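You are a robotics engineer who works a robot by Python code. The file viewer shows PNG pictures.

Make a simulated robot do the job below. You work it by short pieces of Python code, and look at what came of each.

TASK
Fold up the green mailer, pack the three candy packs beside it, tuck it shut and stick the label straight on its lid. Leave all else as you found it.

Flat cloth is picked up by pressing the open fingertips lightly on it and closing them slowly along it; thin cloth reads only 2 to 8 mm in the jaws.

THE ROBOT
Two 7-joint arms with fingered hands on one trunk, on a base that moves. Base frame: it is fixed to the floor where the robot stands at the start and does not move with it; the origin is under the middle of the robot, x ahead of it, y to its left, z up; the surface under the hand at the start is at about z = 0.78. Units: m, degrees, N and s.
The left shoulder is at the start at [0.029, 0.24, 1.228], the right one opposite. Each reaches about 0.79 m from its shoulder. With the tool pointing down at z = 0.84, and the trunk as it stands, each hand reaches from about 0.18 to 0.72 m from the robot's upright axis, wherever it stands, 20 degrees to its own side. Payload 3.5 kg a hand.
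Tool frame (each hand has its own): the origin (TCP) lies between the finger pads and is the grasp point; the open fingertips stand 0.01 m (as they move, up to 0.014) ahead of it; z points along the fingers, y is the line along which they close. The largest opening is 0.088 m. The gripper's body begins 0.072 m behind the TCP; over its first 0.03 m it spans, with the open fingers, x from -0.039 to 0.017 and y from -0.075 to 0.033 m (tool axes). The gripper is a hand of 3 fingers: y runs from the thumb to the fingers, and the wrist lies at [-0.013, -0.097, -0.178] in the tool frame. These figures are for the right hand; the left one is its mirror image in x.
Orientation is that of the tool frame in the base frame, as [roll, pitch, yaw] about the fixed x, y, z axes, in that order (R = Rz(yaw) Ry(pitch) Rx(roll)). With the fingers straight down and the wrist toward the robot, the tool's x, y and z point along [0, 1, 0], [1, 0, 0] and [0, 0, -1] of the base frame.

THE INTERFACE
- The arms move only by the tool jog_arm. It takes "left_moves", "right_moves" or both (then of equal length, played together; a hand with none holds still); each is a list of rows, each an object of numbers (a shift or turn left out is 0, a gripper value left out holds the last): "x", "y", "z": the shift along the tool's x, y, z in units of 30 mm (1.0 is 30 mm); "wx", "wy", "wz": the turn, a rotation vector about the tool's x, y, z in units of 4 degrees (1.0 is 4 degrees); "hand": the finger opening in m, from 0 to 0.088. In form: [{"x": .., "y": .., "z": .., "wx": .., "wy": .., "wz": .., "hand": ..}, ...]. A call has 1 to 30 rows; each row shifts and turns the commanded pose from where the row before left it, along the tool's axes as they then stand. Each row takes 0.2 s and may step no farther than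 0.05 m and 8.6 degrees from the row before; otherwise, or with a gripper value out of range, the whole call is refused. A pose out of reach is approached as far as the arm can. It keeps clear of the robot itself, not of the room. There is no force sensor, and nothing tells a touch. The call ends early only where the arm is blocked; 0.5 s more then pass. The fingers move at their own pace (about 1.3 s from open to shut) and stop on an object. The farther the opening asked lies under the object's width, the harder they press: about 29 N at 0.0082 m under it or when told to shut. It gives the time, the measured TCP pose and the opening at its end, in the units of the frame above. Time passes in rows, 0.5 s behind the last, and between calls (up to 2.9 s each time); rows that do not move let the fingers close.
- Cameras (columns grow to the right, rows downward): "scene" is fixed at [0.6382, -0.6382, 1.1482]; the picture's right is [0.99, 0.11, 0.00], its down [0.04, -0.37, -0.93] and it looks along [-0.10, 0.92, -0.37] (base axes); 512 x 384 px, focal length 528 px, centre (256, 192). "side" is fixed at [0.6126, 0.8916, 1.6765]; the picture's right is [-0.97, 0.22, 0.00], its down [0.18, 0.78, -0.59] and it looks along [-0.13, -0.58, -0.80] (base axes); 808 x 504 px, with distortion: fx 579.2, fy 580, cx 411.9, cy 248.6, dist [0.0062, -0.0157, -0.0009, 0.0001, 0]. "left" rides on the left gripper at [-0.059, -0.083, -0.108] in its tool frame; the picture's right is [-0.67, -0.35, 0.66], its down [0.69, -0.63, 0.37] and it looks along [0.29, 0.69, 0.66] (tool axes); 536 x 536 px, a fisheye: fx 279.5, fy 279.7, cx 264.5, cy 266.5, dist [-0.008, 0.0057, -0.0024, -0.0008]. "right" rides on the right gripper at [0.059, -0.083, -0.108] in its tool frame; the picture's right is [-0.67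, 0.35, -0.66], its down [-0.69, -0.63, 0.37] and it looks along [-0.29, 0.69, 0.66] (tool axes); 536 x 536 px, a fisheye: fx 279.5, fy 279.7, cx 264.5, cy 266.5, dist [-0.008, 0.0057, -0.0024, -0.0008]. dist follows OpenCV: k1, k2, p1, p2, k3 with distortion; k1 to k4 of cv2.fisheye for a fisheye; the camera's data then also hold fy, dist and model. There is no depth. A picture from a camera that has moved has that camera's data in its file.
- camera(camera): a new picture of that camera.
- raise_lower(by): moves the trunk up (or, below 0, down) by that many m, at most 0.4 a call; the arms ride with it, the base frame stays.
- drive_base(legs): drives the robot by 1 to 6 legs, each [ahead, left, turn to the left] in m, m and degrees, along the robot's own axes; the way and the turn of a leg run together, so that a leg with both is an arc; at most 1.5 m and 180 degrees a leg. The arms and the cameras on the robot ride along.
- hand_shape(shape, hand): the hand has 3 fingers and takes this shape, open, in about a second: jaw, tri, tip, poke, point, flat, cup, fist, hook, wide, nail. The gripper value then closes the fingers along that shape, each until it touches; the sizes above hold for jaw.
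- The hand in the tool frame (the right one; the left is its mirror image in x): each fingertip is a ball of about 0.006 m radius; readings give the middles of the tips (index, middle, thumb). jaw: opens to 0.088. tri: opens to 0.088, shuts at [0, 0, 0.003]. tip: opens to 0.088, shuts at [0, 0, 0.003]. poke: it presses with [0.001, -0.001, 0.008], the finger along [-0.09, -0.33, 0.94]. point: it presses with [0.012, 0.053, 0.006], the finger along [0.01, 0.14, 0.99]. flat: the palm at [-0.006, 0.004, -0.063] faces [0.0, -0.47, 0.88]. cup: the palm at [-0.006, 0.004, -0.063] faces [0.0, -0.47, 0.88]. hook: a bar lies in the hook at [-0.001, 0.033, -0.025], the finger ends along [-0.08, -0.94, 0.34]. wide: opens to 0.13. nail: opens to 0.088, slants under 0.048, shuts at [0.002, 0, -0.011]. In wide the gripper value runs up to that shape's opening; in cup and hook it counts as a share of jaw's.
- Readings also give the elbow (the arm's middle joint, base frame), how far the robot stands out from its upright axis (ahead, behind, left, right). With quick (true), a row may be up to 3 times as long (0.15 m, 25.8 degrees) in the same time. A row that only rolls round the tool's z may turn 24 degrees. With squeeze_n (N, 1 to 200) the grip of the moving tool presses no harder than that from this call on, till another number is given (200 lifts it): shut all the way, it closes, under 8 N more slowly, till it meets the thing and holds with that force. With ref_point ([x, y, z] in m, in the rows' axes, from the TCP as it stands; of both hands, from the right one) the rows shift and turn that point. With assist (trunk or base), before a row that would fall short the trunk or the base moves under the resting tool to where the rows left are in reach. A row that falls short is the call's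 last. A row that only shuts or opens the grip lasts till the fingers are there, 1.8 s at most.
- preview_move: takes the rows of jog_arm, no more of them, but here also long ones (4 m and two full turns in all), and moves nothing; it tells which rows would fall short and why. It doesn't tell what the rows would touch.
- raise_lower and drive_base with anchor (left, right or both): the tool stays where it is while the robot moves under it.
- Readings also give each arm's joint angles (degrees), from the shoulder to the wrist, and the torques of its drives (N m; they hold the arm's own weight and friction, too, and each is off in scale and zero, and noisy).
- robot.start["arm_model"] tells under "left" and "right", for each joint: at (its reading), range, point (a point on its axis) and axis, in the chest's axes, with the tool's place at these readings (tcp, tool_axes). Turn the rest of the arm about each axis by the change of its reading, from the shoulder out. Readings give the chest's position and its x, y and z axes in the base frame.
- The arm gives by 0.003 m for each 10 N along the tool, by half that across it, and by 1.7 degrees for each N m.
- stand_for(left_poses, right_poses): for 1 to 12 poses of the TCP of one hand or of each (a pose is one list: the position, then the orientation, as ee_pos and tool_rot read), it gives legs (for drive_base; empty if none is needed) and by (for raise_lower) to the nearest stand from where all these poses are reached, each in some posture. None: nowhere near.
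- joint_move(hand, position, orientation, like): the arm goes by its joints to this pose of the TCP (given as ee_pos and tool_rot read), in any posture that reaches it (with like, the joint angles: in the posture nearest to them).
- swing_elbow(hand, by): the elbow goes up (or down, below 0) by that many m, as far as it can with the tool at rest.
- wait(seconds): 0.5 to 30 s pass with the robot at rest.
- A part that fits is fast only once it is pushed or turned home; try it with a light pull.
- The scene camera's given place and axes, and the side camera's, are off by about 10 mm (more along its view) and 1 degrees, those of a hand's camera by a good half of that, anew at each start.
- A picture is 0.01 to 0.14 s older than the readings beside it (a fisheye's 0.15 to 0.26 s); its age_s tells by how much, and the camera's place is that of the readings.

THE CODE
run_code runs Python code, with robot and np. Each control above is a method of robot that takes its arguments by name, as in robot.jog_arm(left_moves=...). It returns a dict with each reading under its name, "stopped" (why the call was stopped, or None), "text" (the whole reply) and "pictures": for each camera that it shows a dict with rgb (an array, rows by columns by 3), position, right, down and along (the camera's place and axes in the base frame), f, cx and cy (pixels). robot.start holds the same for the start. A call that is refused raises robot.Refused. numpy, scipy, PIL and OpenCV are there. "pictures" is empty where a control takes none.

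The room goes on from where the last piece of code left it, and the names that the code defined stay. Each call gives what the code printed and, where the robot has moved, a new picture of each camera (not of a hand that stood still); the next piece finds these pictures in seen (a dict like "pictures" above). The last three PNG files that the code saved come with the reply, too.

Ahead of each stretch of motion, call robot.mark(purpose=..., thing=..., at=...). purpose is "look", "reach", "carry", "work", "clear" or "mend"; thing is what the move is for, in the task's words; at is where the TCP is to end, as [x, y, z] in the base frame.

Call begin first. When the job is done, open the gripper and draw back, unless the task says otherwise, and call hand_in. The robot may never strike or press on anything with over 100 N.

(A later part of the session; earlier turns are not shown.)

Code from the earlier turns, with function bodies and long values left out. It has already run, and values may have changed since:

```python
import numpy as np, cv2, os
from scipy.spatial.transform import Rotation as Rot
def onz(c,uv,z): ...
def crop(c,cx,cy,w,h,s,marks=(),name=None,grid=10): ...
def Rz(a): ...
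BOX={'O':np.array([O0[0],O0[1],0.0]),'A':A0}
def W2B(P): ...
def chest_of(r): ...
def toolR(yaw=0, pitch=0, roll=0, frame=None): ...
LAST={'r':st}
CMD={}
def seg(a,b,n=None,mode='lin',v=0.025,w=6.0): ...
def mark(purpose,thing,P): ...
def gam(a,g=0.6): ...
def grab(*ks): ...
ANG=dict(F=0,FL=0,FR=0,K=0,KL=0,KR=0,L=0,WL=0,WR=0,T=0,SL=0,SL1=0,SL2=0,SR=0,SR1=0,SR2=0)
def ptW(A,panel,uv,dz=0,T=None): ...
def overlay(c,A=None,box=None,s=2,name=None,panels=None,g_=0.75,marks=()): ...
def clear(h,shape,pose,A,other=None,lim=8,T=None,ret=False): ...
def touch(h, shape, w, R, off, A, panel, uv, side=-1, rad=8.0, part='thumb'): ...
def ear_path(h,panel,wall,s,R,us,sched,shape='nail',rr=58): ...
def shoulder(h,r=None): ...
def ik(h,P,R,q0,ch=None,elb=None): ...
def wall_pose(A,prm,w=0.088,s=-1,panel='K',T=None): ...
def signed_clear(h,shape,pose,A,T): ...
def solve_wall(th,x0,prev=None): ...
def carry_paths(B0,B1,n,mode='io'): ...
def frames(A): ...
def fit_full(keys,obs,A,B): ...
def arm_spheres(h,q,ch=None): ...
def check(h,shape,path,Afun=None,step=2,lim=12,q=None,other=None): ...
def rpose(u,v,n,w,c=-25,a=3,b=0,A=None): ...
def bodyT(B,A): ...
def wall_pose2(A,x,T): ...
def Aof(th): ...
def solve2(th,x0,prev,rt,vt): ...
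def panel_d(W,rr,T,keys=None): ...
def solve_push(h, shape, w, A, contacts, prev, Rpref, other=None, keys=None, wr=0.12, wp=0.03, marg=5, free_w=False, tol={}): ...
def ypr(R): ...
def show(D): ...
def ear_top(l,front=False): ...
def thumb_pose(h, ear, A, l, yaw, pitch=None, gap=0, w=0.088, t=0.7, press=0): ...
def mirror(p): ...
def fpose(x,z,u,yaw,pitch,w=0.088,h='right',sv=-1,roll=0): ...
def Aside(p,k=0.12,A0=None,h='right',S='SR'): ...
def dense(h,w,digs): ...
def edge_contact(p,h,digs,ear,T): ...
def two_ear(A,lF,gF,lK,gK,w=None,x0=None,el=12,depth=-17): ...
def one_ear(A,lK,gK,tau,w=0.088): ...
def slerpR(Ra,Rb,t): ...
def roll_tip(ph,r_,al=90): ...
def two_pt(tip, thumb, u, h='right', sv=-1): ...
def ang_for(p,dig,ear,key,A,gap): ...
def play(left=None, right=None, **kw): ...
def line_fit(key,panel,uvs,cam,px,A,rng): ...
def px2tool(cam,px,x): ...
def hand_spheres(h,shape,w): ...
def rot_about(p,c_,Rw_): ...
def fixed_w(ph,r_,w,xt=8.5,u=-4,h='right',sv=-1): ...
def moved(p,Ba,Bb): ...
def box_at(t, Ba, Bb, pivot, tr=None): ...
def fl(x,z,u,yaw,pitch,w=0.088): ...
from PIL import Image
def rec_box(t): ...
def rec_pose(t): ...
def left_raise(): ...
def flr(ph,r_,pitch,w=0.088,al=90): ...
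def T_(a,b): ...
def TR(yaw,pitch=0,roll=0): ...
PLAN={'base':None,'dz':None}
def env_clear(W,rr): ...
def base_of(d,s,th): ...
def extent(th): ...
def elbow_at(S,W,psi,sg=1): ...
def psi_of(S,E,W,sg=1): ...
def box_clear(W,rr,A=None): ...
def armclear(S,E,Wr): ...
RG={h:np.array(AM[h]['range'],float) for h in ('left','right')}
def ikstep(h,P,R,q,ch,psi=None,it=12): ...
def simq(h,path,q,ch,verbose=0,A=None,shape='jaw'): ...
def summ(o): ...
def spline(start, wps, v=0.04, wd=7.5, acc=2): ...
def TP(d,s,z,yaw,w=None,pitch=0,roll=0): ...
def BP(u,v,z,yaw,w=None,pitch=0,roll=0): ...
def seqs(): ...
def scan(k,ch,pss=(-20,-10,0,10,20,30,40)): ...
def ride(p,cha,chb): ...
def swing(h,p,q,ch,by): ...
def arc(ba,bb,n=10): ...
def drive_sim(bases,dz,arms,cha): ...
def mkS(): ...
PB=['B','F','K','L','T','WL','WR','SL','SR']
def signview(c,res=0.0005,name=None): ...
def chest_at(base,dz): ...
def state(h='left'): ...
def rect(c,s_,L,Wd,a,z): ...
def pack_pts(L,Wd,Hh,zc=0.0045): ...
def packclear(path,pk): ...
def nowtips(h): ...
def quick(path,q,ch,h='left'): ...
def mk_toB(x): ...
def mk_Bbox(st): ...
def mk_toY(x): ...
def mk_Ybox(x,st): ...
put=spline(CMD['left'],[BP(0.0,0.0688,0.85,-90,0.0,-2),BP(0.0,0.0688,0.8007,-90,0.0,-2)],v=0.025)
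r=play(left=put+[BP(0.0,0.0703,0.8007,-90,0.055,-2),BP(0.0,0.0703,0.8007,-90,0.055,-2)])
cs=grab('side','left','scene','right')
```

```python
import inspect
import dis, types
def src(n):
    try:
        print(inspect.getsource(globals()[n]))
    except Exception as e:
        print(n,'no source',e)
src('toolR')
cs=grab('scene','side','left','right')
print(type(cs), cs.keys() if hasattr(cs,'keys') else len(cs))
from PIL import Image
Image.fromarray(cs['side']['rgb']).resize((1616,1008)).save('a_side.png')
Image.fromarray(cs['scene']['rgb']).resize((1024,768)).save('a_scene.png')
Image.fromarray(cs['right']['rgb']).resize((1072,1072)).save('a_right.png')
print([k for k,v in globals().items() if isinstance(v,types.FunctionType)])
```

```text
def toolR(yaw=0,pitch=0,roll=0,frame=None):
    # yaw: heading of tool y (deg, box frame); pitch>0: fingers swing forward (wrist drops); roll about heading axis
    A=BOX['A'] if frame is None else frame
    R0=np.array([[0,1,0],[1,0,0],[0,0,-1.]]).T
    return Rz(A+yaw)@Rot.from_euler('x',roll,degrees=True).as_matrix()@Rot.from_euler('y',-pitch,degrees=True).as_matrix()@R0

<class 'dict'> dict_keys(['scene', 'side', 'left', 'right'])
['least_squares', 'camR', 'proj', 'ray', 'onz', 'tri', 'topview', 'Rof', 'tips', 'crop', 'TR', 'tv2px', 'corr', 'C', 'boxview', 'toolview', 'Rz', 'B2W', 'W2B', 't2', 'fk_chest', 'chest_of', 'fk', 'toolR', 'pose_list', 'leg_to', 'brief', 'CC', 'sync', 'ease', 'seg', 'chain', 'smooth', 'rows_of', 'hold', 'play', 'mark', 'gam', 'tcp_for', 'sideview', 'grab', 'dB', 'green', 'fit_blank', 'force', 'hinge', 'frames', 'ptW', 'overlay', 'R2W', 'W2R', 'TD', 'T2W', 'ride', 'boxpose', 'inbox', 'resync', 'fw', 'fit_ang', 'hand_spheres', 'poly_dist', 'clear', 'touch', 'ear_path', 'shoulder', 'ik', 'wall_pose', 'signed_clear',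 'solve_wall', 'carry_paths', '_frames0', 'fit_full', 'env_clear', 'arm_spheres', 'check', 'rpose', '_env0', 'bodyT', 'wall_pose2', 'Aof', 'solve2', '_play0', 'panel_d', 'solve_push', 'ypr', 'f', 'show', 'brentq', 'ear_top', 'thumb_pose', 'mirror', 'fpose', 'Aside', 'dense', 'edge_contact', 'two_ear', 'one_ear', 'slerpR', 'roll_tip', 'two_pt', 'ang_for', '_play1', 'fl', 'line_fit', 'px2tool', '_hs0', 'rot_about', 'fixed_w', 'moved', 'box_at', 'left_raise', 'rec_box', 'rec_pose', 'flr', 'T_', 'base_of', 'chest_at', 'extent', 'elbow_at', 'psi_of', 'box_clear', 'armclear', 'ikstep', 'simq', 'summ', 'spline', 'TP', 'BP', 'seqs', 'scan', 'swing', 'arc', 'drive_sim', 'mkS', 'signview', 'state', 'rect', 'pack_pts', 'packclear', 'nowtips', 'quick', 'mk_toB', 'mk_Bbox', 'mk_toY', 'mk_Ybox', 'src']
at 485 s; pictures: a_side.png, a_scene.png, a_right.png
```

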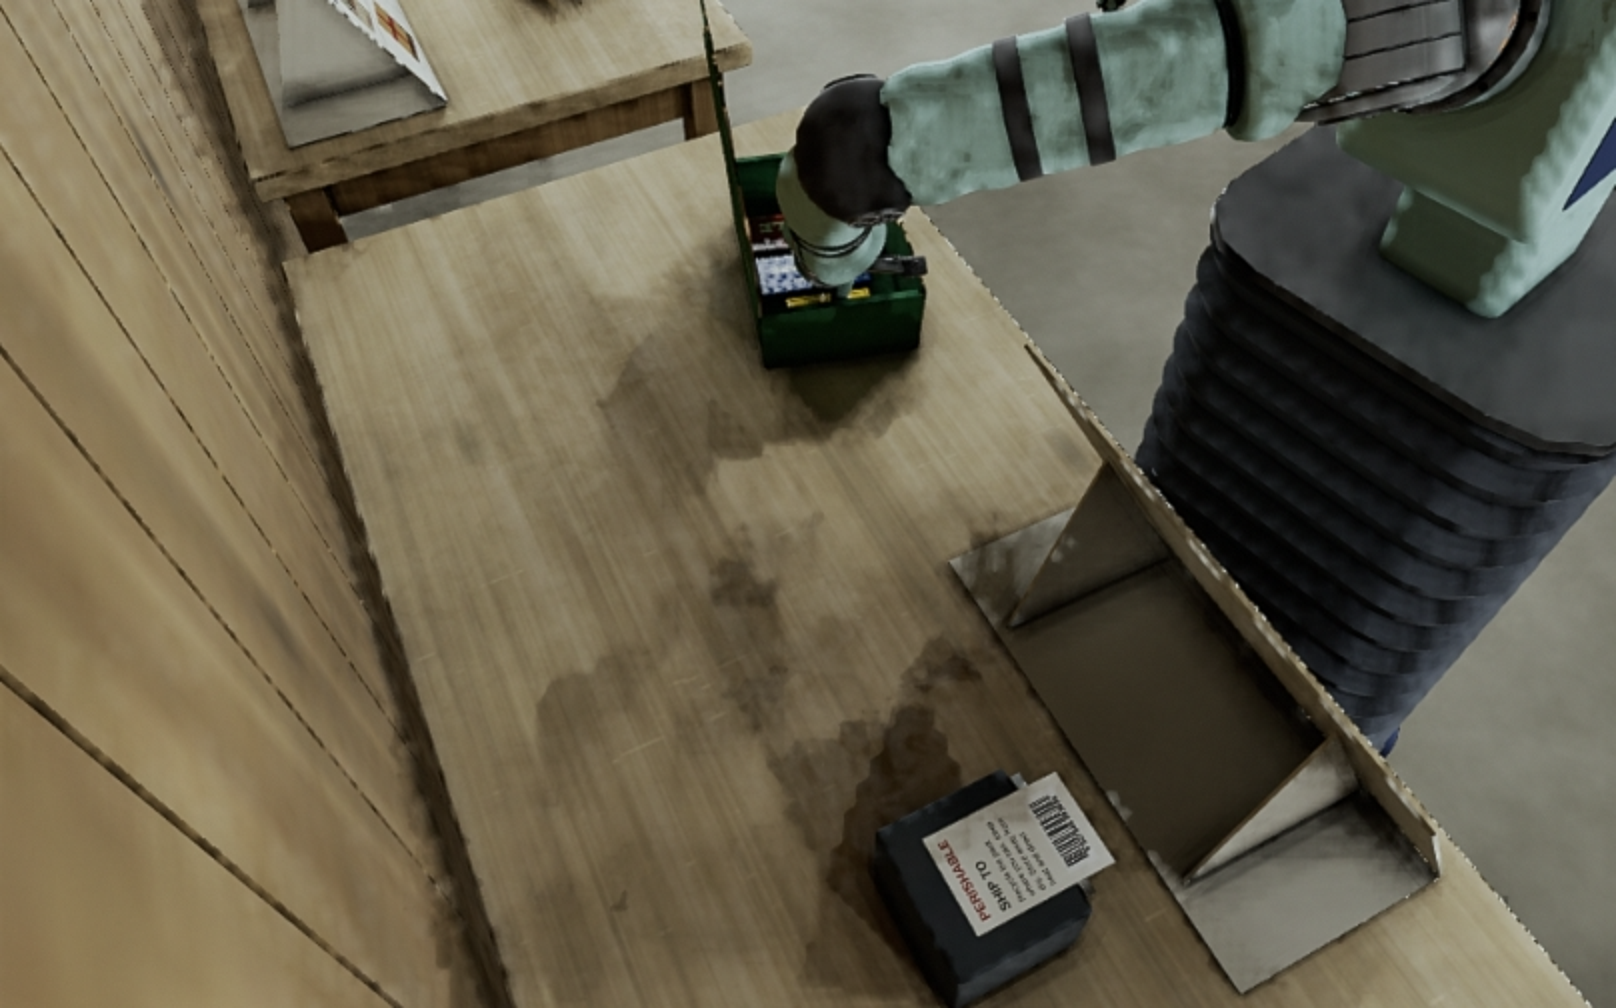

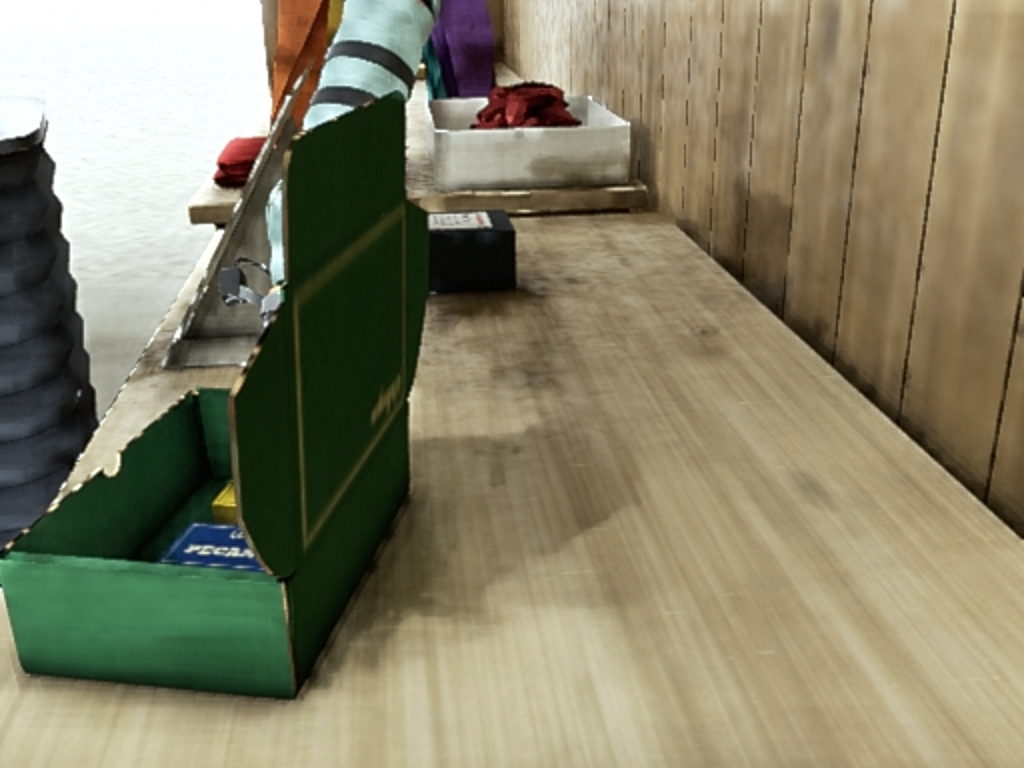

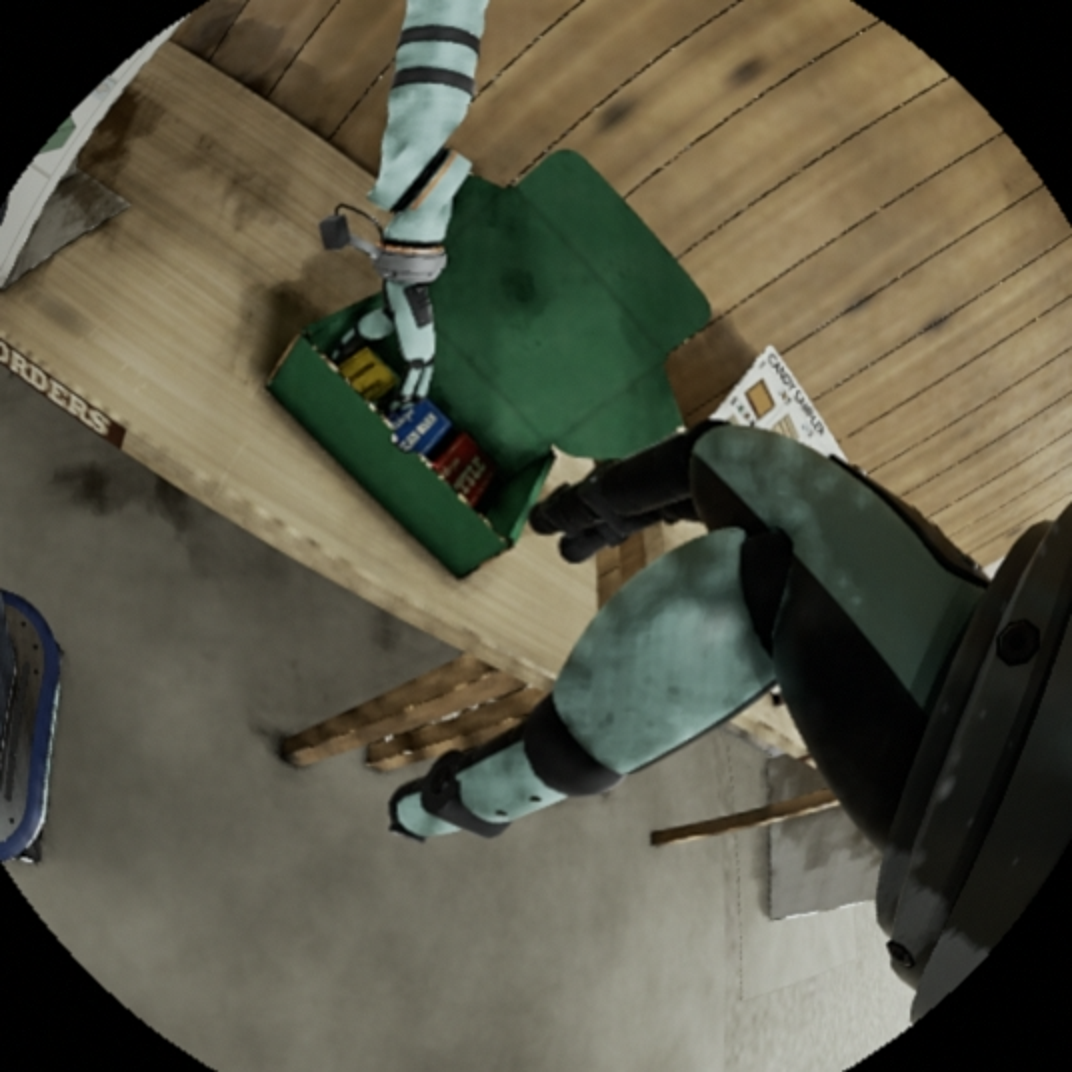

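```python
print(RG['left'],RG['right'])
KEYS=['F','K','L','T','WL','WR','SL','SL1','SL2','SR','SR1','SR2']
def Alid(al=None,W=0,T=0):
    A=dict(ANG); 
    if al is not None: A['L']=180-A['K']-al
    A['WL']=A['WR']=W; A['T']=T; return A
AL0=180-ANG['K']-ANG['L']; print('alpha0',AL0)
def tipc(h,p,name):
    n,Cn,rr=hand_spheres(h,'jaw',p[2]); return p[0]+p[1]@Cn[int(np.argmax(n==name+'0'))]
def onpanel(A,k,W):
    T=frames(A); return (np.r_[W2B(W),1]@np.linalg.inv(T[k]).T)[:3]*1000
def wing_pose(W,yaw,pitch,roll,w,l=112,hh=48,al=None,gap=0):
    # left hand, thumb touching the wing's outer face at (l,hh); orientation given for the upright lid, carried round with the lid
    A=Alid(None,W); R=toolR(yaw,pitch,roll); n,Cn,rr=hand_spheres('left','jaw',w); i=int(np.argmax(n=='thumb0'))
    dz=-(8+gap)
    for k in range(3):
        P=ptW(A,'WL',(157+l,113+hh),dz=dz)-R@Cn[i]
        D,Q=panel_d(P+Cn@R.T,rr,frames(A),['WL']); m=np.array([s in('thumb0','thumb1') for s in n]); dz+=D['WL'][m].min()-gap
    p=[P,R,w]
    return p if al is None else lid_carry(p,AL0,al)
def lid_carry(p,a0,a1):
    c_=ptW(ANG,'L',(157,0)); ax=Rz(BOX['A'])@np.array([0,-1.,0])
    return rot_about(p,c_,Rot.from_rotvec(ax*np.radians(a0-a1)).as_matrix())
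def rep(p,A,h='left',lim=14):
    n,Cn,rr=hand_spheres(h,'jaw',p[2]); W=p[0]+Cn@p[1].T; D,Q=panel_d(W,rr,frames(A),KEYS); s=''
    for g in ('thumb','index','middle',('palm','flange','wrist','cam')):
        m=np.array([x.startswith(g) for x in n])
        for k in KEYS:
            if D[k][m].min()<lim: i=np.where(m)[0][D[k][m].argmin()]; s+=f' {n[i]}-{k}:{D[k][i]:.0f}'
    return s
for w in (0.035,0.045,0.055):
  for pitch,roll in ((0,0),(10,0),(10,10),(10,-10),(20,0)):
    for yaw in (-110,-118,-126):
        p=wing_pose(0,yaw,pitch,roll,w); A=Alid(None,0)
        print(w,pitch,roll,yaw,np.round(W2B(p[0])*1000),'ix',np.round(onpanel(A,'L',tipc('left',p,'index'))-[157,113,0]),'md',np.round(onpanel(A,'L',tipc('left',p,'middle'))-[157,113,0]),rep(p,A))
```

```text
[[ -66.  170.]
 [ -23.  147.]
 [-147.  147.]
 [   2.  144.]
 [-164.  164.]
 [-164.  164.]
 [-172.  172.]] [[ -66.  170.]
 [ -23.  147.]
 [-147.  147.]
 [   2.  144.]
 [-164.  164.]
 [-164.  164.]
 [-172.  172.]]
alpha0 92.75845294037664
0.035 0 0 -110 [ 91. 138. 971.] ix [111.   5.  12.] md [111.   0.  -1.]  thumb1-WL:-0 index0-L:6 index2-T:12 index0-WL:4 middle0-L:-7 middle2-T:-9 middle0-WL:-6 palm-T:-2
0.035 0 0 -118 [ 87. 140. 971.] ix [110.   9.  18.] md [111.   2.   6.]  thumb1-WL:-0 index0-L:13 index0-WL:11 middle0-L:-1 middle2-T:-2 middle0-WL:-1 palm-T:-1
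0.035 0 0 -126 [ 84. 142. 971.] ix [110.  13.  24.] md [110.   4.  13.]  thumb0-WL:-0 middle0-L:6 middle2-T:6 middle0-WL:5 palm-T:3
0.035 10 0 -110 [ 90. 139. 976.] ix [119.   6.  13.] md [119.   1.  -0.]  thumb0-WL:-0 index0-L:7 index1-T:12 index0-WL:6 middle0-L:-7 middle2-T:-7 middle0-WL:-7 palm-T:11
0.035 10 0 -118 [ 87. 140. 976.] ix [119.   9.  19.] md [119.   2.   6.]  thumb0-WL:-0 index0-L:14 index0-WL:11 middle0-L:-0 middle2-T:-1 middle0-WL:-1 palm-T:11
0.035 10 0 -126 [ 84. 142. 976.] ix [118.  13.  24.] md [118.   5.  13.]  thumb0-WL:-0 middle2-L:6 middle2-T:6 middle0-WL:5 palm-T:11
0.035 10 10 -110 [ 92. 139. 975.] ix [118.   6.  11.] md [120.   1.  -2.]  thumb1-WL:-0 index0-L:5 index0-WL:4 middle0-L:-7 middle2-T:-1 middle0-WL:-7
0.035 10 10 -118 [ 88. 141. 975.] ix [117.  10.  18.] md [120.   3.   6.]  thumb1-WL:-0 index0-L:13 index0-WL:11 middle0-L:-1 middle2-T:7 middle0-WL:-1
0.035 10 10 -126 [ 84. 143. 975.] ix [117.  14.  24.] md [120.   6.  13.]  thumb1-WL:-0 middle0-L:7 middle0-WL:6
0.035 10 -10 -110 [ 91. 139. 975.] ix [120.   5.  12.] md [117.   0.  -1.]  thumb0-WL:-0 index1-L:4 index2-T:4 index1-WL:4 middle0-L:-6 middle2-T:-1 middle0-WL:-6 palm-T:12
0.035 10 -10 -118 [ 88. 140. 975.] ix [119.   9.  17.] md [117.   2.   5.]  thumb0-WL:-0 index2-L:10 index2-T:10 index0-WL:10 middle2-L:-7 middle2-T:-8 middle0-WL:-2 palm-T:9
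0.035 10 -10 -126 [ 85. 141. 975.] ix [119.  12.  23.] md [117.   4.  12.]  thumb0-WL:-0 middle2-L:-2 middle2-T:-5 middle2-WL:2 palm-T:6
0.035 20 0 -110 [ 91. 140. 980.] ix [127.   8.  13.] md [127.   3.  -0.]  thumb0-WL:-0 index0-L:8 index1-T:13 index0-WL:5 middle1-L:-8 middle1-T:-4 middle1-WL:-8
0.035 20 0 -118 [ 88. 142. 980.] ix [127.  11.  18.] md [127.   4.   6.]  thumb0-WL:-0 index0-L:14 index0-WL:11 middle1-L:-1 middle1-T:0 middle1-WL:-1
0.035 20 0 -126 [ 85. 143. 980.] ix [126.  15.  23.] md [127.   6.  12.]  thumb0-WL:-0 middle1-L:5 middle1-T:7 middle0-WL:5
0.045 0 0 -110 [ 90. 134. 971.] ix [110.  -4.  14.] md [110.  -9.   1.]  thumb1-WL:-0 index0-L:7 index2-T:13 index0-WL:7 middle0-L:-6 middle2-T:-9 middle0-WL:2 palm-L:14 palm-T:-6
0.045 0 0 -118 [ 86. 135. 971.] ix [110.   0.  21.] md [110.  -7.   9.]  thumb1-WL:-0 middle0-L:2 middle2-T:-1 middle0-WL:4 palm-L:14 palm-T:-5
0.045 0 0 -126 [ 83. 138. 971.] ix [110.   5.  28.] md [110.  -4.  17.]  thumb1-WL:-0 middle0-L:10 middle2-T:7 middle0-WL:10 palm-T:1
0.045 10 0 -110 [ 89. 134. 976.] ix [120.  -3.  16.] md [120.  -8.   3.]  thumb1-WL:-0 index0-L:9 index2-T:12 index0-WL:9 middle1-L:-4 middle2-T:-7 middle0-WL:2 palm-T:7
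0.045 10 0 -118 [ 85. 136. 976.] ix [120.   1.  23.] md [120.  -6.  11.]  thumb0-WL:-0 middle2-L:3 middle2-T:-1 middle0-WL:6 palm-T:6
0.045 10 0 -126 [ 82. 138. 976.] ix [120.   5.  29.] md [120.  -3.  19.]  thumb0-WL:-0 middle2-L:10 middle2-T:6 middle0-WL:12 palm-T:8
0.045 10 10 -110 [ 92. 135. 976.] ix [119.  -3.  14.] md [122.  -8.   1.]  thumb1-WL:-0 index0-L:6 index0-WL:7 middle0-L:-6 middle2-T:-2 middle0-WL:1 palm-T:11
0.045 10 10 -118 [ 87. 137. 976.] ix [119.   1.  21.] md [121.  -6.  10.]  thumb1-WL:-0 middle0-L:2 middle2-T:7 middle0-WL:4
0.045 10 10 -126 [ 83. 139. 976.] ix [119.   6.  29.] md [121.  -2.  18.]  thumb1-WL:-0 middle0-L:11 middle0-WL:11
0.045 10 -10 -110 [ 90. 134. 976.] ix [121.  -4.  15.] md [119.  -9.   2.]  thumb0-WL:-0 index1-L:6 index2-T:2 index1-WL:7 middle1-L:-8 middle2-T:-3 middle0-WL:2 palm-T:8
0.045 10 -10 -118 [ 86. 136. 976.] ix [121.  -0.  22.] md [118.  -7.  10.]  thumb0-WL:-0 index2-L:12 index2-T:8 index1-WL:14 middle2-L:-5 middle2-T:-7 middle0-WL:5 palm-T:4
0.045 10 -10 -126 [ 83. 137. 976.] ix [120.   4.  28.] md [118.  -4.  17.]  thumb0-WL:-0 middle2-L:2 middle2-T:-7 middle2-WL:7 palm-T:1
0.045 20 0 -110 [ 89. 136. 981.] ix [130.  -1.  16.] md [130.  -6.   3.]  thumb0-WL:-0 index0-L:9 index1-T:12 index0-WL:9 middle1-L:-6 middle1-T:-6 middle1-WL:-1
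0.045 20 0 -118 [ 86. 138. 981.] ix [130.   3.  23.] md [130.  -4.  10.]  thumb0-WL:-0 middle1-L:2 middle2-T:0 middle1-WL:4
0.045 20 0 -126 [ 83. 140. 981.] ix [129.   7.  28.] md [129.  -1.  18.]  thumb0-WL:-0 middle1-L:9 middle2-T:6 middle1-WL:9
0.055 0 0 -110 [ 90. 129. 971.] ix [110. -13.  17.] md [110. -18.   4.]  thumb1-WL:0 index0-L:9 index2-T:13 index0-WL:14 middle2-L:-5 middle2-T:-8 middle0-WL:12 palm-L:13 palm-T:-11
0.055 0 0 -118 [ 85. 131. 971.] ix [110.  -9.  25.] md [110. -16.  13.]  thumb1-WL:-0 middle2-L:4 middle2-T:0 middle0-WL:13 palm-L:13 palm-T:-7
0.055 0 0 -126 [ 81. 134. 971.] ix [109.  -3.  32.] md [109. -12.  21.]  thumb1-WL:0 middle2-L:12 middle2-T:8 palm-T:-1
0.055 10 0 -110 [ 88. 130. 977.] ix [122. -12.  18.] md [122. -18.   5.]  thumb1-WL:-0 index0-L:11 index2-T:12 middle1-L:-3 middle2-T:-8 middle2-WL:10 palm-T:2
0.055 10 0 -118 [ 84. 132. 977.] ix [121.  -8.  27.] md [121. -15.  15.]  thumb1-WL:-0 middle2-L:5 middle2-T:-2 middle2-WL:12 palm-T:2
0.055 10 0 -126 [ 79. 134. 977.] ix [121.  -2.  35.] md [121. -11.  24.]  thumb1-WL:-0 middle2-L:13 middle2-T:5 palm-T:4
0.055 10 10 -110 [ 91. 130. 976.] ix [121. -12.  16.] md [123. -17.   3.]  thumb1-WL:-0 index0-L:9 index0-WL:13 middle0-L:-4 middle2-T:-1 middle0-WL:10 palm-T:7
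0.055 10 10 -118 [ 86. 132. 976.] ix [120.  -7.  25.] md [123. -14.  13.]  thumb1-WL:-0 middle0-L:6 middle2-T:7 middle0-WL:12 palm-T:11
0.055 10 10 -126 [ 81. 135. 977.] ix [120.  -1.  33.] md [122. -10.  22.]  thumb1-WL:-0
0.055 10 -10 -110 [ 88. 129. 977.] ix [122. -13.  18.] md [120. -18.   5.]  thumb0-WL:-0 index1-L:8 index2-T:1 index1-WL:13 middle1-L:-8 middle2-T:-5 middle2-WL:11 palm-T:3
0.055 10 -10 -118 [ 84. 131. 977.] ix [122.  -9.  26.] md [120. -16.  14.]  thumb0-WL:-0 index2-T:8 middle2-L:-2 middle2-T:-9 middle2-WL:11 palm-T:-0
0.055 10 -10 -126 [ 80. 133. 977.] ix [122.  -3.  34.] md [119. -12.  23.]  thumb0-WL:-0 middle2-L:6 middle2-T:-6 middle2-WL:13 palm-T:-4
0.055 20 0 -110 [ 88. 132. 982.] ix [133.  -9.  19.] md [133. -15.   6.]  thumb1-WL:-0 index0-L:12 index1-T:13 index1-WL:13 middle1-L:-3 middle2-T:-7 middle1-WL:7
0.055 20 0 -118 [ 84. 133. 982.] ix [133.  -5.  27.] md [133. -13.  15.]  thumb0-WL:-0 middle1-L:5 middle2-T:0 middle1-WL:10
0.055 20 0 -126 [ 80. 136. 982.] ix [132.   0.  34.] md [132.  -9.  23.]  thumb0-WL:-0 middle1-L:13 middle2-T:6
at 485 s; pictures: none, as the robot has not moved
```

```python
WW=0.052; PIT=14; ROL=12
def fclear(p,A):
    n,Cn,rr=hand_spheres('left','jaw',p[2]); W=p[0]+Cn@p[1].T; D,Q=panel_d(W,rr,frames(A),['L','T','WL']); m=np.array([x.startswith(('index','middle')) for x in n])
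    q=Q['L'][0]; sd=np.where(Q['L'][1]+0<=0,q[:,2]-1.5-rr*1000,D['L'])
    return min(sd[m].min(),D['T'][m].min(),D['WL'][m].min())
from scipy.optimize import brentq
for W in (0,10,20,30,40,50,60,70,80,90,100):
    A=Alid(None,W)
    f=lambda y: fclear(wing_pose(W,y,PIT,ROL,WW),A)-2
    ys=np.arange(-140,0,2.); vals=np.array([f(y) for y in ys]); i=np.argmax(vals<0); y=ys[i]
    p=wing_pose(W,y,PIT,ROL,WW)
    print(W,y,np.round(W2B(p[0])*1000),'ix',np.round(onpanel(A,'L',tipc('left',p,'index'))-[157,113,0]),'md',np.round(onpanel(A,'L',tipc('left',p,'middle'))-[157,113,0]),rep(p,A))
print()
for W,y in ((60,-70),(70,-68),(80,-68),(90,-70),(100,-72),(100,-80),(100,-65)):
    A=Alid(None,W); p=wing_pose(W,y,PIT,ROL,WW)
    print(W,y,np.round(W2B(p[0])*1000),'ix',np.round(onpanel(A,'L',tipc('left',p,'index'))-[157,113,0]),'md',np.round(onpanel(A,'L',tipc('left',p,'middle'))-[157,113,0]),rep(p,A,lim=25))
```

```text
0 -114.0 [ 88. 133. 978.] ix [124.  -5.  21.] md [127. -12.   9.]  thumb1-WL:-0 index0-L:13 middle0-L:1 middle2-T:5 middle0-WL:7
10 -106.0 [ 83. 133. 979.] ix [124.  -8.  22.] md [127. -13.   9.]  thumb1-WL:-0 middle0-L:2 middle2-T:6 middle0-WL:8
20 -98.0 [ 79. 132. 979.] ix [125. -11.  22.] md [128. -14.   9.]  thumb1-WL:-0 middle0-L:2 middle1-T:7 middle0-WL:9
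30 -90.0 [ 74. 129. 980.] ix [125. -15.  23.] md [128. -15.   9.]  thumb1-WL:-0 middle0-L:2 middle1-T:7 middle0-WL:11
40 -82.0 [ 70. 126. 980.] ix [126. -19.  22.] md [129. -17.   9.]  thumb1-WL:-0 middle0-L:1 middle1-T:6 middle0-WL:12
50 -74.0 [ 67. 122. 980.] ix [126. -23.  21.] md [129. -20.   8.]  thumb1-WL:-0 index0-L:14 middle0-L:1 middle1-T:5
60 -68.0 [ 63. 116. 981.] ix [126. -28.  21.] md [129. -23.   9.]  thumb1-WL:-0 middle0-L:1 middle1-T:5
70 -62.0 [ 61. 110. 981.] ix [127. -34.  21.] md [130. -28.   8.]  thumb1-WL:-0 index0-L:13 middle0-L:1 middle1-T:5
80 -58.0 [ 59. 102. 981.] ix [127. -41.  20.] md [130. -34.   8.]  thumb1-WL:-0 index0-L:13 middle0-L:1 middle1-T:5
90 -56.0 [ 58.  94. 981.] ix [127. -48.  21.] md [130. -41.   9.]  thumb0-WL:-0 index0-L:13 middle0-L:2 middle1-T:5
100 -54.0 [ 58.  86. 981.] ix [127. -55.  19.] md [130. -48.   8.]  thumb0-WL:0 index0-L:12 middle0-L:1 middle1-T:4

60 -70 [ 62. 116. 981.] ix [126. -29.  24.] md [129. -25.  11.]  thumb1-WL:-0 index0-L:16 middle0-L:3 middle1-T:7 middle0-WL:20 palm-T:24
70 -68 [ 58. 108. 981.] ix [126. -36.  27.] md [129. -32.  14.]  thumb1-WL:-0 index0-L:20 middle0-L:7 middle1-T:11
80 -68 [ 54. 100. 981.] ix [126. -44.  31.] md [129. -40.  18.]  thumb0-WL:0 index0-L:23 middle0-L:11 middle1-T:14
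90 -70 [ 51.  91. 981.] ix [126. -53.  35.] md [129. -49.  22.]  thumb0-WL:-0 middle0-L:15 middle1-T:19
100 -72 [ 49.  82. 981.] ix [126. -62.  38.] md [129. -58.  25.]  thumb0-WL:0 middle0-L:17 middle1-T:21
100 -80 [ 45.  82. 981.] ix [126. -63.  46.] md [129. -61.  33.]  thumb0-WL:0
100 -65 [ 53.  84. 981.] ix [126. -60.  30.] md [130. -55.  18.]  thumb0-WL:0 index0-L:23 middle0-L:10 middle1-T:14
at 485 s; pictures: none, as the robot has not moved
```

```python
YAW=lambda W: float(np.interp(W,[0,10,20,30,40,50,60,70,100],[-116,-108,-100,-92,-84,-77,-72,-70,-70]))
def up(p,dz,du=0,dv=0): return [p[0]+Rz(BOX['A'])@np.array([du,dv,dz]),p[1],p[2]]
def mk_wing():
    inn=wing_pose(0,-128,PIT,ROL,WW,gap=6); pre=up(inn,0.055,-0.002,0.003)
    fold=[wing_pose(0,-119,PIT,ROL,WW,gap=1)]+[wing_pose(W,YAW(W),PIT,ROL,WW) for W in (5,12,20,28,36,44,52,60,68,76,84,91,97,100)]
    return pre,inn,fold
pre,inn,fold=mk_wing()
print(np.round(W2B(pre[0]),4),rep(pre,Alid(),lim=20)); print(np.round(W2B(inn[0]),4),rep(inn,Alid(),lim=20))
for p in seg(pre,inn,n=5): print(rep(p,Alid(),lim=10))
ALS=[91,87,82,76,70,64,58,52,46,41,37,35]
low=[lid_carry(fold[-1],AL0,a) for a in ALS]
for a,p in zip(ALS,low): print(a,np.round(W2B(p[0]),3),ypr(p[1]),rep(p,Alid(a,100),lim=20))
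r=LAST['r']; cha=chest_of(r); qL=np.array(r['left_joint angles']); qR=np.array(r['right_joint angles'])
wait_L=BP(0.035,0.128,1.04,-112,WW,10,10)
exitL=spline(CMD['left'],[BP(0,0.068,0.835,-90,0.055,-2),BP(0,0.068,0.885,-90,0.055,-2),BP(0.012,0.095,0.98,-100,0.055,4,4),[wait_L[0],wait_L[1],0.055]],v=0.035)
PLAN.update(base=None,dz=None)
o=simq('left',exitL,qL,cha,verbose=2); print(summ(o)); qL1=o[-1]['q']
print(r['robot x, y, heading'])
```

```text
[0.084  0.1408 1.0332]  middle0-T:16
[0.086  0.1378 0.9782]  thumb1-WL:6 middle0-L:11 middle2-T:14 middle0-WL:12

 thumb0-WL:9
 thumb0-WL:7
 thumb0-WL:7
 thumb1-WL:6
91 [0.047 0.083 0.98 ] [-70, 15, 14]  thumb0-WL:-0 middle0-L:15 middle1-T:19
87 [0.038 0.083 0.977] [-69, 16, 17]  thumb0-WL:0 middle0-L:15 middle1-T:19
82 [0.028 0.083 0.973] [-69, 18, 22]  thumb0-WL:-0 middle0-L:15 middle1-T:19
76 [0.016 0.083 0.966] [-68, 20, 28]  thumb0-WL:0 middle0-L:15 middle1-T:19
70 [0.005 0.083 0.958] [-66, 23, 33]  thumb0-WL:-0 middle0-L:15 middle1-T:19
64 [-0.005  0.083  0.949] [-65, 26, 39]  thumb0-WL:0 middle0-L:15 middle1-T:19
58 [-0.014  0.083  0.94 ] [-62, 30, 44]  thumb0-WL:0 middle0-L:15 middle1-T:19
52 [-0.022  0.083  0.929] [-59, 34, 49]  thumb0-WL:-0 middle0-L:15 middle1-T:19
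46 [-0.029  0.083  0.917] [-55, 39, 54]  thumb0-WL:0 middle0-L:15 middle1-T:19
41 [-0.034  0.083  0.907] [-50, 45, 58]  thumb0-WL:0 middle0-L:15 middle1-T:19
37 [-0.037  0.083  0.899] [-46, 50, 61]  thumb0-WL:0 middle0-L:15 middle1-T:19
35 [-0.038  0.083  0.894] [-43, 53, 63]  thumb0-WL:0 thumb0-SL1:19 thumb0-SL2:19 middle0-L:15 middle1-T:19
0 [ 0.386 -0.076  0.814] [56, 62, -102, 87, 32, -12, 62] e=0 psi=34 asign=138 abox=36 hsign=207 hdisp=449 hbox=7 htab=24 dq=2
2 [ 0.386 -0.077  0.876] [68, 69, -108, 98, 39, -15, 62] e=0 psi=36 asign=169 abox=52 hsign=205 hdisp=471 hbox=19 htab=86 dq=7
4 [ 0.395 -0.066  0.945] [79, 79, -116, 108, 40, -10, 55] e=0 psi=39 asign=189 abox=71 hsign=190 hdisp=474 hbox=43 htab=155 dq=6
6 [ 0.416 -0.044  1.007] [101, 87, -138, 113, 37, 5, 42] e=0 psi=45 asign=205 abox=115 hsign=164 hdisp=456 hbox=56 htab=215 dq=13
8 [ 0.437 -0.029  1.04 ] [107, 96, -141, 112, 1, 16, 62] e=0 psi=41 asign=216 abox=147 hsign=158 hdisp=443 hbox=50 htab=246 dq=4
e=0 asign=138 abox=36 hsign=158 hdisp=443 hbox=7 dq=32 lim=6 psi[34,45] |q6|>=5
[-0.0732, 0.2827, -63.6]
at 485 s; pictures: none, as the robot has not moved
```

```python
b0=list(r['robot x, y, heading'])
def trial(d,s,th,dz=0.055,verbose=0):
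    bb=base_of(d,s,th); q=qL1.copy(); res=[]
    for b in arc(b0,bb,12):
        PLAN.update(base=b,dz=0.055); o=simq('left',[wait_L],q,chest_at(b,0.055)); q=o[-1]['q']; res+=o
    ch=chest_at(bb,dz); PLAN.update(base=bb,dz=dz)
    print(f'--- d{d} s{s} th{th} dz{dz}'); print(' drive L',summ(res),np.round(q))
    pL=spline(wait_L,[pre,inn])+fold+low; o=simq('left',pL,q,ch,verbose=verbose); print(' L',summ(o),'hbody',min(x['hbody'] for x in o).round(),np.round(o[-1]['q']))
    pR0=ride(CMD['right'],cha,ch); pR=spline(pR0,[up(mirror(pre),0.01,-0.045,0.0),mirror(pre),mirror(inn)])+[mirror(p) for p in fold+low]
    o2=simq('right',pR,qR,ch,verbose=verbose); print(' R from',np.round(W2B(pR0[0]),3),ypr(pR0[1]),summ(o2),'hbody',min(x['hbody'] for x in o2).round(),np.round(o2[-1]['q']))
    return o,o2
for d,s,th in ((-0.035,-0.02,-17),(-0.035,-0.06,-17),(-0.035,-0.10,-17),(-0.035,-0.06,-10),(-0.02,-0.10,-5),(-0.06,-0.06,-17)):
    trial(d,s,th)
PLAN.update(base=None,dz=None)
```

```text
--- d-0.035 s-0.02 th-17 dz0.055
 drive L e=0 asign=208 abox=147 hsign=158 hdisp=443 hbox=50 dq=5 lim=9 psi[42,45] |q6|>=19 [ 101.   53. -125.   88.  -13.   54.   41.]
 L e=0 asign=72 abox=110 hsign=113 hdisp=402 hbox=-7 dq=19 lim=23 psi[-22,47] |q6|>=1 hbody 47.0 [ 15.  44. -68. 101. -97. -36.  87.]
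 R from [-0.049 -0.064  1.04 ] [60, 8, 0] e=0 asign=520 abox=110 hsign=408 hdisp=678 hbox=-7 dq=17 lim=6 psi[-55,-9] |q6|>=3 hbody 48.0 [ -6.  27. -37. 100. -15.  16. -40.]
--- d-0.035 s-0.06 th-17 dz0.055
 drive L e=0 asign=209 abox=147 hsign=158 hdisp=443 hbox=50 dq=4 lim=9 psi[42,45] |q6|>=20 [ 101.   58. -127.   90.  -15.   57.   38.]
 L e=0 asign=82 abox=110 hsign=113 hdisp=402 hbox=-7 dq=28 lim=21 psi[-70,48] |q6|>=1 hbody 71.0 [-17.  15. -17. 102. -71.  35.  -3.]
 R from [-0.038 -0.102  1.04 ] [60, 8, 0] e=0 asign=520 abox=110 hsign=418 hdisp=680 hbox=-7 dq=15 lim=10 psi[-70,-12] |q6|>=2 hbody 14.0 [ -8.  20. -37. 100. -29.  14. -31.]
--- d-0.035 s-0.1 th-17 dz0.055
 drive L e=0 asign=210 abox=147 hsign=158 hdisp=443 hbox=50 dq=5 lim=9 psi[42,46] |q6|>=20 [ 101.   64. -129.   92.  -18.   60.   35.]
 L e=0 asign=94 abox=110 hsign=113 hdisp=402 hbox=-7 dq=13 lim=19 psi[-54,50] |q6|>=1 hbody 99.0 [-19.  23. -18. 103. -58.  35. -10.]
 R from [-0.026 -0.14   1.04 ] [60, 8, 0] e=0 asign=520 abox=110 hsign=418 hdisp=680 hbox=-7 dq=14 lim=14 psi[-84,-14] |q6|>=2 hbody -17.0 [-11.  13. -37.  99. -45.  13. -22.]
--- d-0.035 s-0.06 th-10 dz0.055
 drive L e=0 asign=206 abox=147 hsign=158 hdisp=443 hbox=50 dq=5 lim=10 psi[42,46] |q6|>=20 [ 100.   48. -124.   82.  -17.   62.   37.]
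 L e=0 asign=88 abox=110 hsign=113 hdisp=402 hbox=-7 dq=21 lim=24 psi[-69,49] |q6|>=1 hbody 67.0 [-10.  17. -24.  98. -70.  34.  -1.]
 R from [-0.033 -0.056  1.04 ] [67, 8, 0] e=0 asign=520 abox=110 hsign=402 hdisp=670 hbox=-7 dq=17 lim=12 psi[-75,-9] |q6|>=3 hbody 16.0 [-16.  18. -30. 103. -37.  16. -28.]
--- d-0.02 s-0.1 th-5 dz0.055
 drive L e=0 asign=207 abox=147 hsign=158 hdisp=443 hbox=50 dq=5 lim=10 psi[42,46] |q6|>=21 [ 100.   47. -124.   82.  -19.   65.   34.]
 L e=0 asign=98 abox=110 hsign=113 hdisp=402 hbox=-7 dq=18 lim=24 psi[-55,49] |q6|>=1 hbody 79.0 [ -8.  25. -30.  98. -58.  33.  -7.]
 R from [-0.006 -0.058  1.04 ] [72, 8, 0] e=0 asign=520 abox=110 hsign=408 hdisp=672 hbox=-7 dq=17 lim=16 psi[-103,-9] |q6|>=3 hbody -22.0 [-27.   4. -23. 106. -65.  23. -16.]
--- d-0.06 s-0.06 th-17 dz0.055
 drive L e=0 asign=207 abox=147 hsign=158 hdisp=443 hbox=50 dq=5 lim=9 psi[42,46] |q6|>=20 [  99.   56. -126.   83.  -16.   62.   36.]
 L e=0 asign=90 abox=110 hsign=113 hdisp=402 hbox=-7 dq=17 lim=22 psi[-66,50] |q6|>=0 hbody 90.0 [-13.  17. -18.  99. -67.  33.  -2.]
 R from [-0.062 -0.109  1.04 ] [60, 8, 0] e=0 asign=520 abox=110 hsign=418 hdisp=680 hbox=-7 dq=16 lim=9 psi[-69,-8] |q6|>=1 hbody 29.0 [ -4.  19. -37.  97. -30.  13. -28.]
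at 485 s; pictures: none, as the robot has not moved
```

```python
o,o2=trial(-0.055,-0.015,-17,verbose=2)
for dz in (0.0,0.095): trial(-0.055,-0.015,-17,dz=dz)
PLAN.update(base=None,dz=None)
```

```text
--- d-0.055 s-0.015 th-17 dz0.055
 drive L e=0 asign=205 abox=147 hsign=158 hdisp=443 hbox=50 dq=5 lim=10 psi[42,46] |q6|>=20 [  99.   50. -124.   81.  -14.   59.   40.]
0 [ 0.447 -0.029  1.04 ] [98, 48, -124, 76, -16, 65, 37] e=0 psi=46 asign=208 abox=147 hsign=162 hdisp=439 hbox=42 htab=245 dq=6
2 [ 0.484 -0.031  1.036] [91, 38, -122, 49, -26, 93, 19] e=0 psi=47 asign=206 abox=152 hsign=191 hdisp=431 hbox=19 htab=240 dq=16
4 [ 0.488 -0.033  0.995] [84, 29, -122, 33, -30, 104, 9] e=0 psi=49 asign=177 abox=134 hsign=193 hdisp=412 hbox=9 htab=199 dq=7
6 [ 0.488 -0.038  0.978] [84, 34, -119, 44, -23, 87, 20] e=0 psi=45 asign=165 abox=127 hsign=176 hdisp=402 hbox=2 htab=182 dq=20
8 [ 0.482 -0.038  0.979] [85, 43, -118, 61, -14, 65, 34] e=0 psi=42 asign=156 abox=125 hsign=155 hdisp=403 hbox=-7 htab=183 dq=10
10 [ 0.474 -0.039  0.98 ] [86, 49, -117, 76, -5, 43, 44] e=0 psi=40 asign=145 abox=126 hsign=146 hdisp=413 hbox=6 htab=183 dq=10
12 [ 0.466 -0.043  0.98 ] [86, 54, -115, 88, 4, 23, 52] e=0 psi=37 asign=135 abox=130 hsign=149 hdisp=423 hbox=6 htab=184 dq=10
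14 [ 0.458 -0.049  0.981] [84, 56, -111, 95, 11, 7, 57] e=0 psi=33 asign=132 abox=129 hsign=147 hdisp=434 hbox=7 htab=185 dq=7
16 [ 0.448 -0.059  0.981] [84, 55, -110, 98, 13, 1, 59] e=0 psi=31 asign=136 abox=125 hsign=154 hdisp=446 hbox=13 htab=185 dq=2
18 [ 0.441 -0.07   0.981] [84, 54, -109, 99, 14, -1, 60] e=0 psi=30 asign=142 abox=119 hsign=162 hdisp=456 hbox=16 htab=185 dq=1
20 [ 0.438 -0.077  0.981] [84, 53, -109, 99, 15, -2, 60] e=0 psi=30 asign=146 abox=114 hsign=169 hdisp=462 hbox=17 htab=185 dq=0
22 [ 0.427 -0.074  0.977] [76, 56, -101, 105, 11, -10, 58] e=0 psi=22 asign=123 abox=131 hsign=156 hdisp=456 hbox=30 htab=180 dq=6
24 [ 0.406 -0.067  0.966] [59, 58, -88, 112, -2, -22, 56] e=0 psi=10 asign=89 abox=165 hsign=140 hdisp=445 hbox=53 htab=168 dq=9
26 [ 0.385 -0.061  0.949] [42, 56, -77, 114, -21, -27, 54] e=0 psi=-1 asign=78 abox=172 hsign=134 hdisp=434 hbox=75 htab=150 dq=10
28 [ 0.369 -0.056  0.929] [25, 50, -67, 111, -49, -24, 57] e=0 psi=-14 asign=86 abox=142 hsign=127 hdisp=423 hbox=54 htab=110 dq=15
30 [ 0.358 -0.053  0.907] [13, 43, -59, 104, -92, -22, 79] e=0 psi=-26 asign=92 abox=119 hsign=119 hdisp=416 hbox=33 htab=63 dq=22
32 [ 0.354 -0.052  0.894] [14, 42, -64, 98, -103, -32, 91] e=0 psi=-23 asign=87 abox=110 hsign=113 hdisp=413 hbox=20 htab=37 dq=3
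 L e=0 asign=78 abox=110 hsign=113 hdisp=402 hbox=-7 dq=22 lim=23 psi[-26,49] |q6|>=0 hbody 63.0 [  14.   42.  -64.   98. -103.  -32.   91.]
0 [ 0.28  -0.189  1.04 ] [45, 55, -52, 127, 76, -62, 29] e=0 psi=-16 asign=547 abox=212 hsign=405 hdisp=679 hbox=127 htab=245 dq=6
2 [ 0.28  -0.212  1.042] [45, 60, -51, 122, 94, -54, 0] e=0 psi=-12 asign=579 abox=203 hsign=427 hdisp=702 hbox=130 htab=245 dq=17
4 [ 0.29  -0.236  1.043] [46, 60, -50, 112, 117, -59, -30] e=0 psi=-12 asign=606 abox=187 hsign=451 hdisp=723 hbox=125 htab=245 dq=14
6 [ 0.31  -0.257  1.043] [48, 56, -48, 99, 135, -74, -50] e=0 psi=-14 asign=626 abox=170 hsign=472 hdisp=740 hbox=103 htab=246 dq=8
8 [ 0.337 -0.275  1.043] [54, 49, -49, 82, 148, -93, -62] e=0 psi=-16 asign=641 abox=155 hsign=491 hdisp=755 hbox=68 htab=246 dq=9
10 [ 0.381 -0.294  1.041] [64, 39, -52, 57, 158, -112, -72] e=0 psi=-17 asign=655 abox=151 hsign=510 hdisp=767 hbox=34 htab=245 dq=15
12 [ 0.408 -0.3    0.998] [68, 27, -53, 31, 158, -119, -82] e=0 psi=-19 asign=641 abox=134 hsign=516 hdisp=758 hbox=9 htab=201 dq=8
14 [ 0.41  -0.296  0.978] [62, 32, -53, 42, 151, -103, -81] e=0 psi=-18 asign=648 abox=127 hsign=512 hdisp=750 hbox=2 htab=182 dq=18
16 [ 0.405 -0.293  0.979] [56, 39, -52, 60, 143, -84, -75] e=0 psi=-17 asign=646 abox=124 hsign=509 hdisp=747 hbox=-7 htab=183 dq=9
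18 [ 0.399 -0.287  0.98 ] [51, 46, -53, 75, 132, -65, -66] e=0 psi=-15 asign=634 abox=126 hsign=504 hdisp=744 hbox=6 htab=183 dq=9
20 [ 0.395 -0.28   0.98 ] [50, 50, -56, 87, 118, -48, -52] e=0 psi=-11 asign=616 abox=130 hsign=496 hdisp=737 hbox=6 htab=184 dq=8
22 [ 0.391 -0.27   0.981] [51, 53, -62, 95, 100, -35, -32] e=0 psi=-6 asign=595 abox=129 hsign=485 hdisp=729 hbox=7 htab=185 dq=10
24 [ 0.389 -0.256  0.981] [52, 53, -65, 98, 90, -33, -22] e=0 psi=-5 asign=579 abox=125 hsign=472 hdisp=716 hbox=13 htab=185 dq=4
26 [ 0.389 -0.243  0.981] [53, 52, -65, 98, 86, -33, -18] e=0 psi=-6 asign=567 abox=119 hsign=459 hdisp=704 hbox=16 htab=185 dq=2
28 [ 0.391 -0.236  0.981] [53, 51, -65, 98, 85, -34, -16] e=0 psi=-6 asign=559 abox=114 hsign=451 hdisp=696 hbox=17 htab=185 dq=1
30 [ 0.379 -0.232  0.977] [48, 52, -63, 104, 69, -31, -9] e=0 psi=-8 asign=555 abox=131 hsign=447 hdisp=694 hbox=30 htab=180 dq=11
32 [ 0.358 -0.226  0.966] [35, 50, -56, 111, 45, -30, -4] e=0 psi=-17 asign=548 abox=165 hsign=438 hdisp=690 hbox=53 htab=168 dq=12
34 [ 0.338 -0.22   0.949] [21, 45, -50, 113, 24, -24, -9] e=0 psi=-27 asign=541 abox=172 hsign=431 hdisp=687 hbox=75 htab=150 dq=10
36 [ 0.321 -0.215  0.929] [9, 39, -45, 110, 6, -12, -18] e=0 psi=-38 asign=533 abox=142 hsign=425 hdisp=683 hbox=54 htab=116 dq=9
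38 [ 0.31  -0.211  0.907] [0, 31, -40, 103, -9, 5, -30] e=0 psi=-48 asign=525 abox=119 hsign=420 hdisp=681 hbox=33 htab=75 dq=8
40 [ 0.306 -0.21   0.894] [-3, 27, -37, 97, -15, 16, -38] e=0 psi=-54 asign=520 abox=110 hsign=418 hdisp=680 hbox=20 htab=53 dq=4
 R from [-0.07  -0.065  1.04 ] [60, 8, 0] e=0 asign=520 abox=110 hsign=405 hdisp=679 hbox=-7 dq=18 lim=4 psi[-54,-5] |q6|>=3 hbody 62.0 [ -3.  27. -37.  97. -15.  16. -38.]
--- d-0.055 s-0.015 th-17 dz0.0
 drive L e=0 asign=205 abox=147 hsign=158 hdisp=443 hbox=50 dq=5 lim=10 psi[42,46] |q6|>=20 [  99.   50. -124.   81.  -14.   59.   40.]
 L e=0 asign=59 abox=110 hsign=113 hdisp=402 hbox=-7 dq=14 lim=19 psi[-3,47] |q6|>=0 hbody 63.0 [ 33.  53. -83. 113. -70. -49.  78.]
 R from [-0.067 -0.065  0.971] [60, 7, 2] e=0 asign=520 abox=110 hsign=402 hdisp=665 hbox=-7 dq=15 lim=3 psi[-51,-11] |q6|>=1 hbody 62.0 [ -2.  32. -37. 112. -11.   4. -33.]
--- d-0.055 s-0.015 th-17 dz0.095
 drive L e=0 asign=205 abox=147 hsign=158 hdisp=443 hbox=50 dq=5 lim=10 psi[42,46] |q6|>=20 [  99.   50. -124.   81.  -14.   59.   40.]
 L e=9 asign=82 abox=110 hsign=113 hdisp=402 hbox=-7 dq=18 lim=10 psi[14,50] |q6|>=0 hbody 63.0 [  40.   40. -103.   88.  -71.  -68.  102.]
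 R from [-0.071 -0.065  1.084] [60, 8, -1] e=13 asign=520 abox=110 hsign=409 hdisp=680 hbox=-7 dq=25 lim=3 psi[-19,50] |q6|>=1 hbody 62.0 [  56.   32. -128.   87.   81.   90. -119.]
at 485 s; pictures: none, as the robot has not moved
```

```python
WW=0.055
pre,inn,fold=mk_wing()
wait_L=BP(0.035,0.128,1.04,-112,WW,10,10)
exitL=spline(CMD['left'],[BP(0,0.0700,0.828,-90,0.055,-2),BP(0,0.067,0.885,-90,0.055,-2),BP(0.012,0.095,0.98,-100,0.055,4,4),wait_L],v=0.032)
o=simq('left',exitL,qL,cha,verbose=1); print(summ(o))
mark('clear','yellow candy pack',wait_L[0])
r=play(left=exitL)
state('left')
```

```text
0 [ 0.386 -0.075  0.812] [56, 62, -101, 87, 32, -12, 62] e=0 psi=34 asign=137 abox=36 hsign=206 hdisp=448 hbox=6 htab=22 dq=2
1 [ 0.386 -0.075  0.837] [60, 65, -104, 91, 34, -13, 63] e=0 psi=35 asign=148 abox=39 hsign=204 hdisp=455 hbox=7 htab=46 dq=5
2 [ 0.386 -0.077  0.867] [66, 68, -107, 96, 38, -15, 63] e=0 psi=36 asign=166 abox=51 hsign=205 hdisp=468 hbox=13 htab=77 dq=6
3 [ 0.386 -0.077  0.898] [71, 72, -110, 101, 40, -15, 61] e=0 psi=37 asign=178 abox=54 hsign=205 hdisp=478 hbox=38 htab=108 dq=5
4 [ 0.391 -0.071  0.928] [76, 76, -113, 105, 40, -12, 57] e=0 psi=38 asign=186 abox=63 hsign=199 hdisp=478 hbox=41 htab=139 dq=5
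5 [ 0.398 -0.062  0.957] [82, 81, -119, 109, 40, -8, 53] e=0 psi=40 asign=192 abox=78 hsign=185 hdisp=471 hbox=44 htab=167 dq=6
6 [ 0.407 -0.053  0.985] [92, 85, -128, 112, 40, -3, 47] e=0 psi=42 asign=199 abox=97 hsign=173 hdisp=465 hbox=56 htab=194 dq=9
7 [ 0.419 -0.043  1.011] [103, 88, -140, 113, 36, 6, 41] e=0 psi=45 asign=206 abox=119 hsign=163 hdisp=454 hbox=54 htab=218 dq=13
8 [ 0.43  -0.034  1.031] [105, 93, -140, 113, 5, 12, 62] e=0 psi=42 asign=212 abox=138 hsign=158 hdisp=446 hbox=49 htab=237 dq=31
9 [ 0.437 -0.029  1.04 ] [108, 95, -142, 112, 2, 16, 61] e=0 psi=41 asign=216 abox=147 hsign=158 hdisp=443 hbox=50 htab=246 dq=4
e=0 asign=137 abox=36 hsign=158 hdisp=443 hbox=6 dq=31 lim=5 psi[34,45] |q6|>=3
t 488.1 stopped None base [-0.0732, 0.2827, -63.6]
  left B [0.0353 0.1319 1.0388] [170.1, -10.1, -25.5] w 0.0546 jaw q [111.2, 95.1, -146.7, 113.0, 8.4, 15.4, 54.8] elb [0.018  0.4603 1.3986]
  right B [-0.3482 -0.0482  1.0385] [172.3, 0.0, 86.9] w 0.081 jaw q [45.2, 53.5, -52.0, 128.0, 73.3, -65.0, 35.3] elb [-0.7514 -0.1102  1.1718]
  err left [ 0.3  3.9 -1.2] [ 0.1  0.1 -0.2] tipsB [[0.0187, 0.1035, 1.0402], [0.0315, 0.0981, 1.0426], [0.0495, 0.1634, 1.0316]]
0 [ 0.438 -0.026  1.039] [109, 96, -144, 113, 4, 15, 59] e=0 psi=42 asign=213 abox=150 hsign=155 hdisp=439 hbox=50 htab=245 dq=4
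elbow [0.516 0.294 1.399]
at 488 s; pictures: scene, left, side
```

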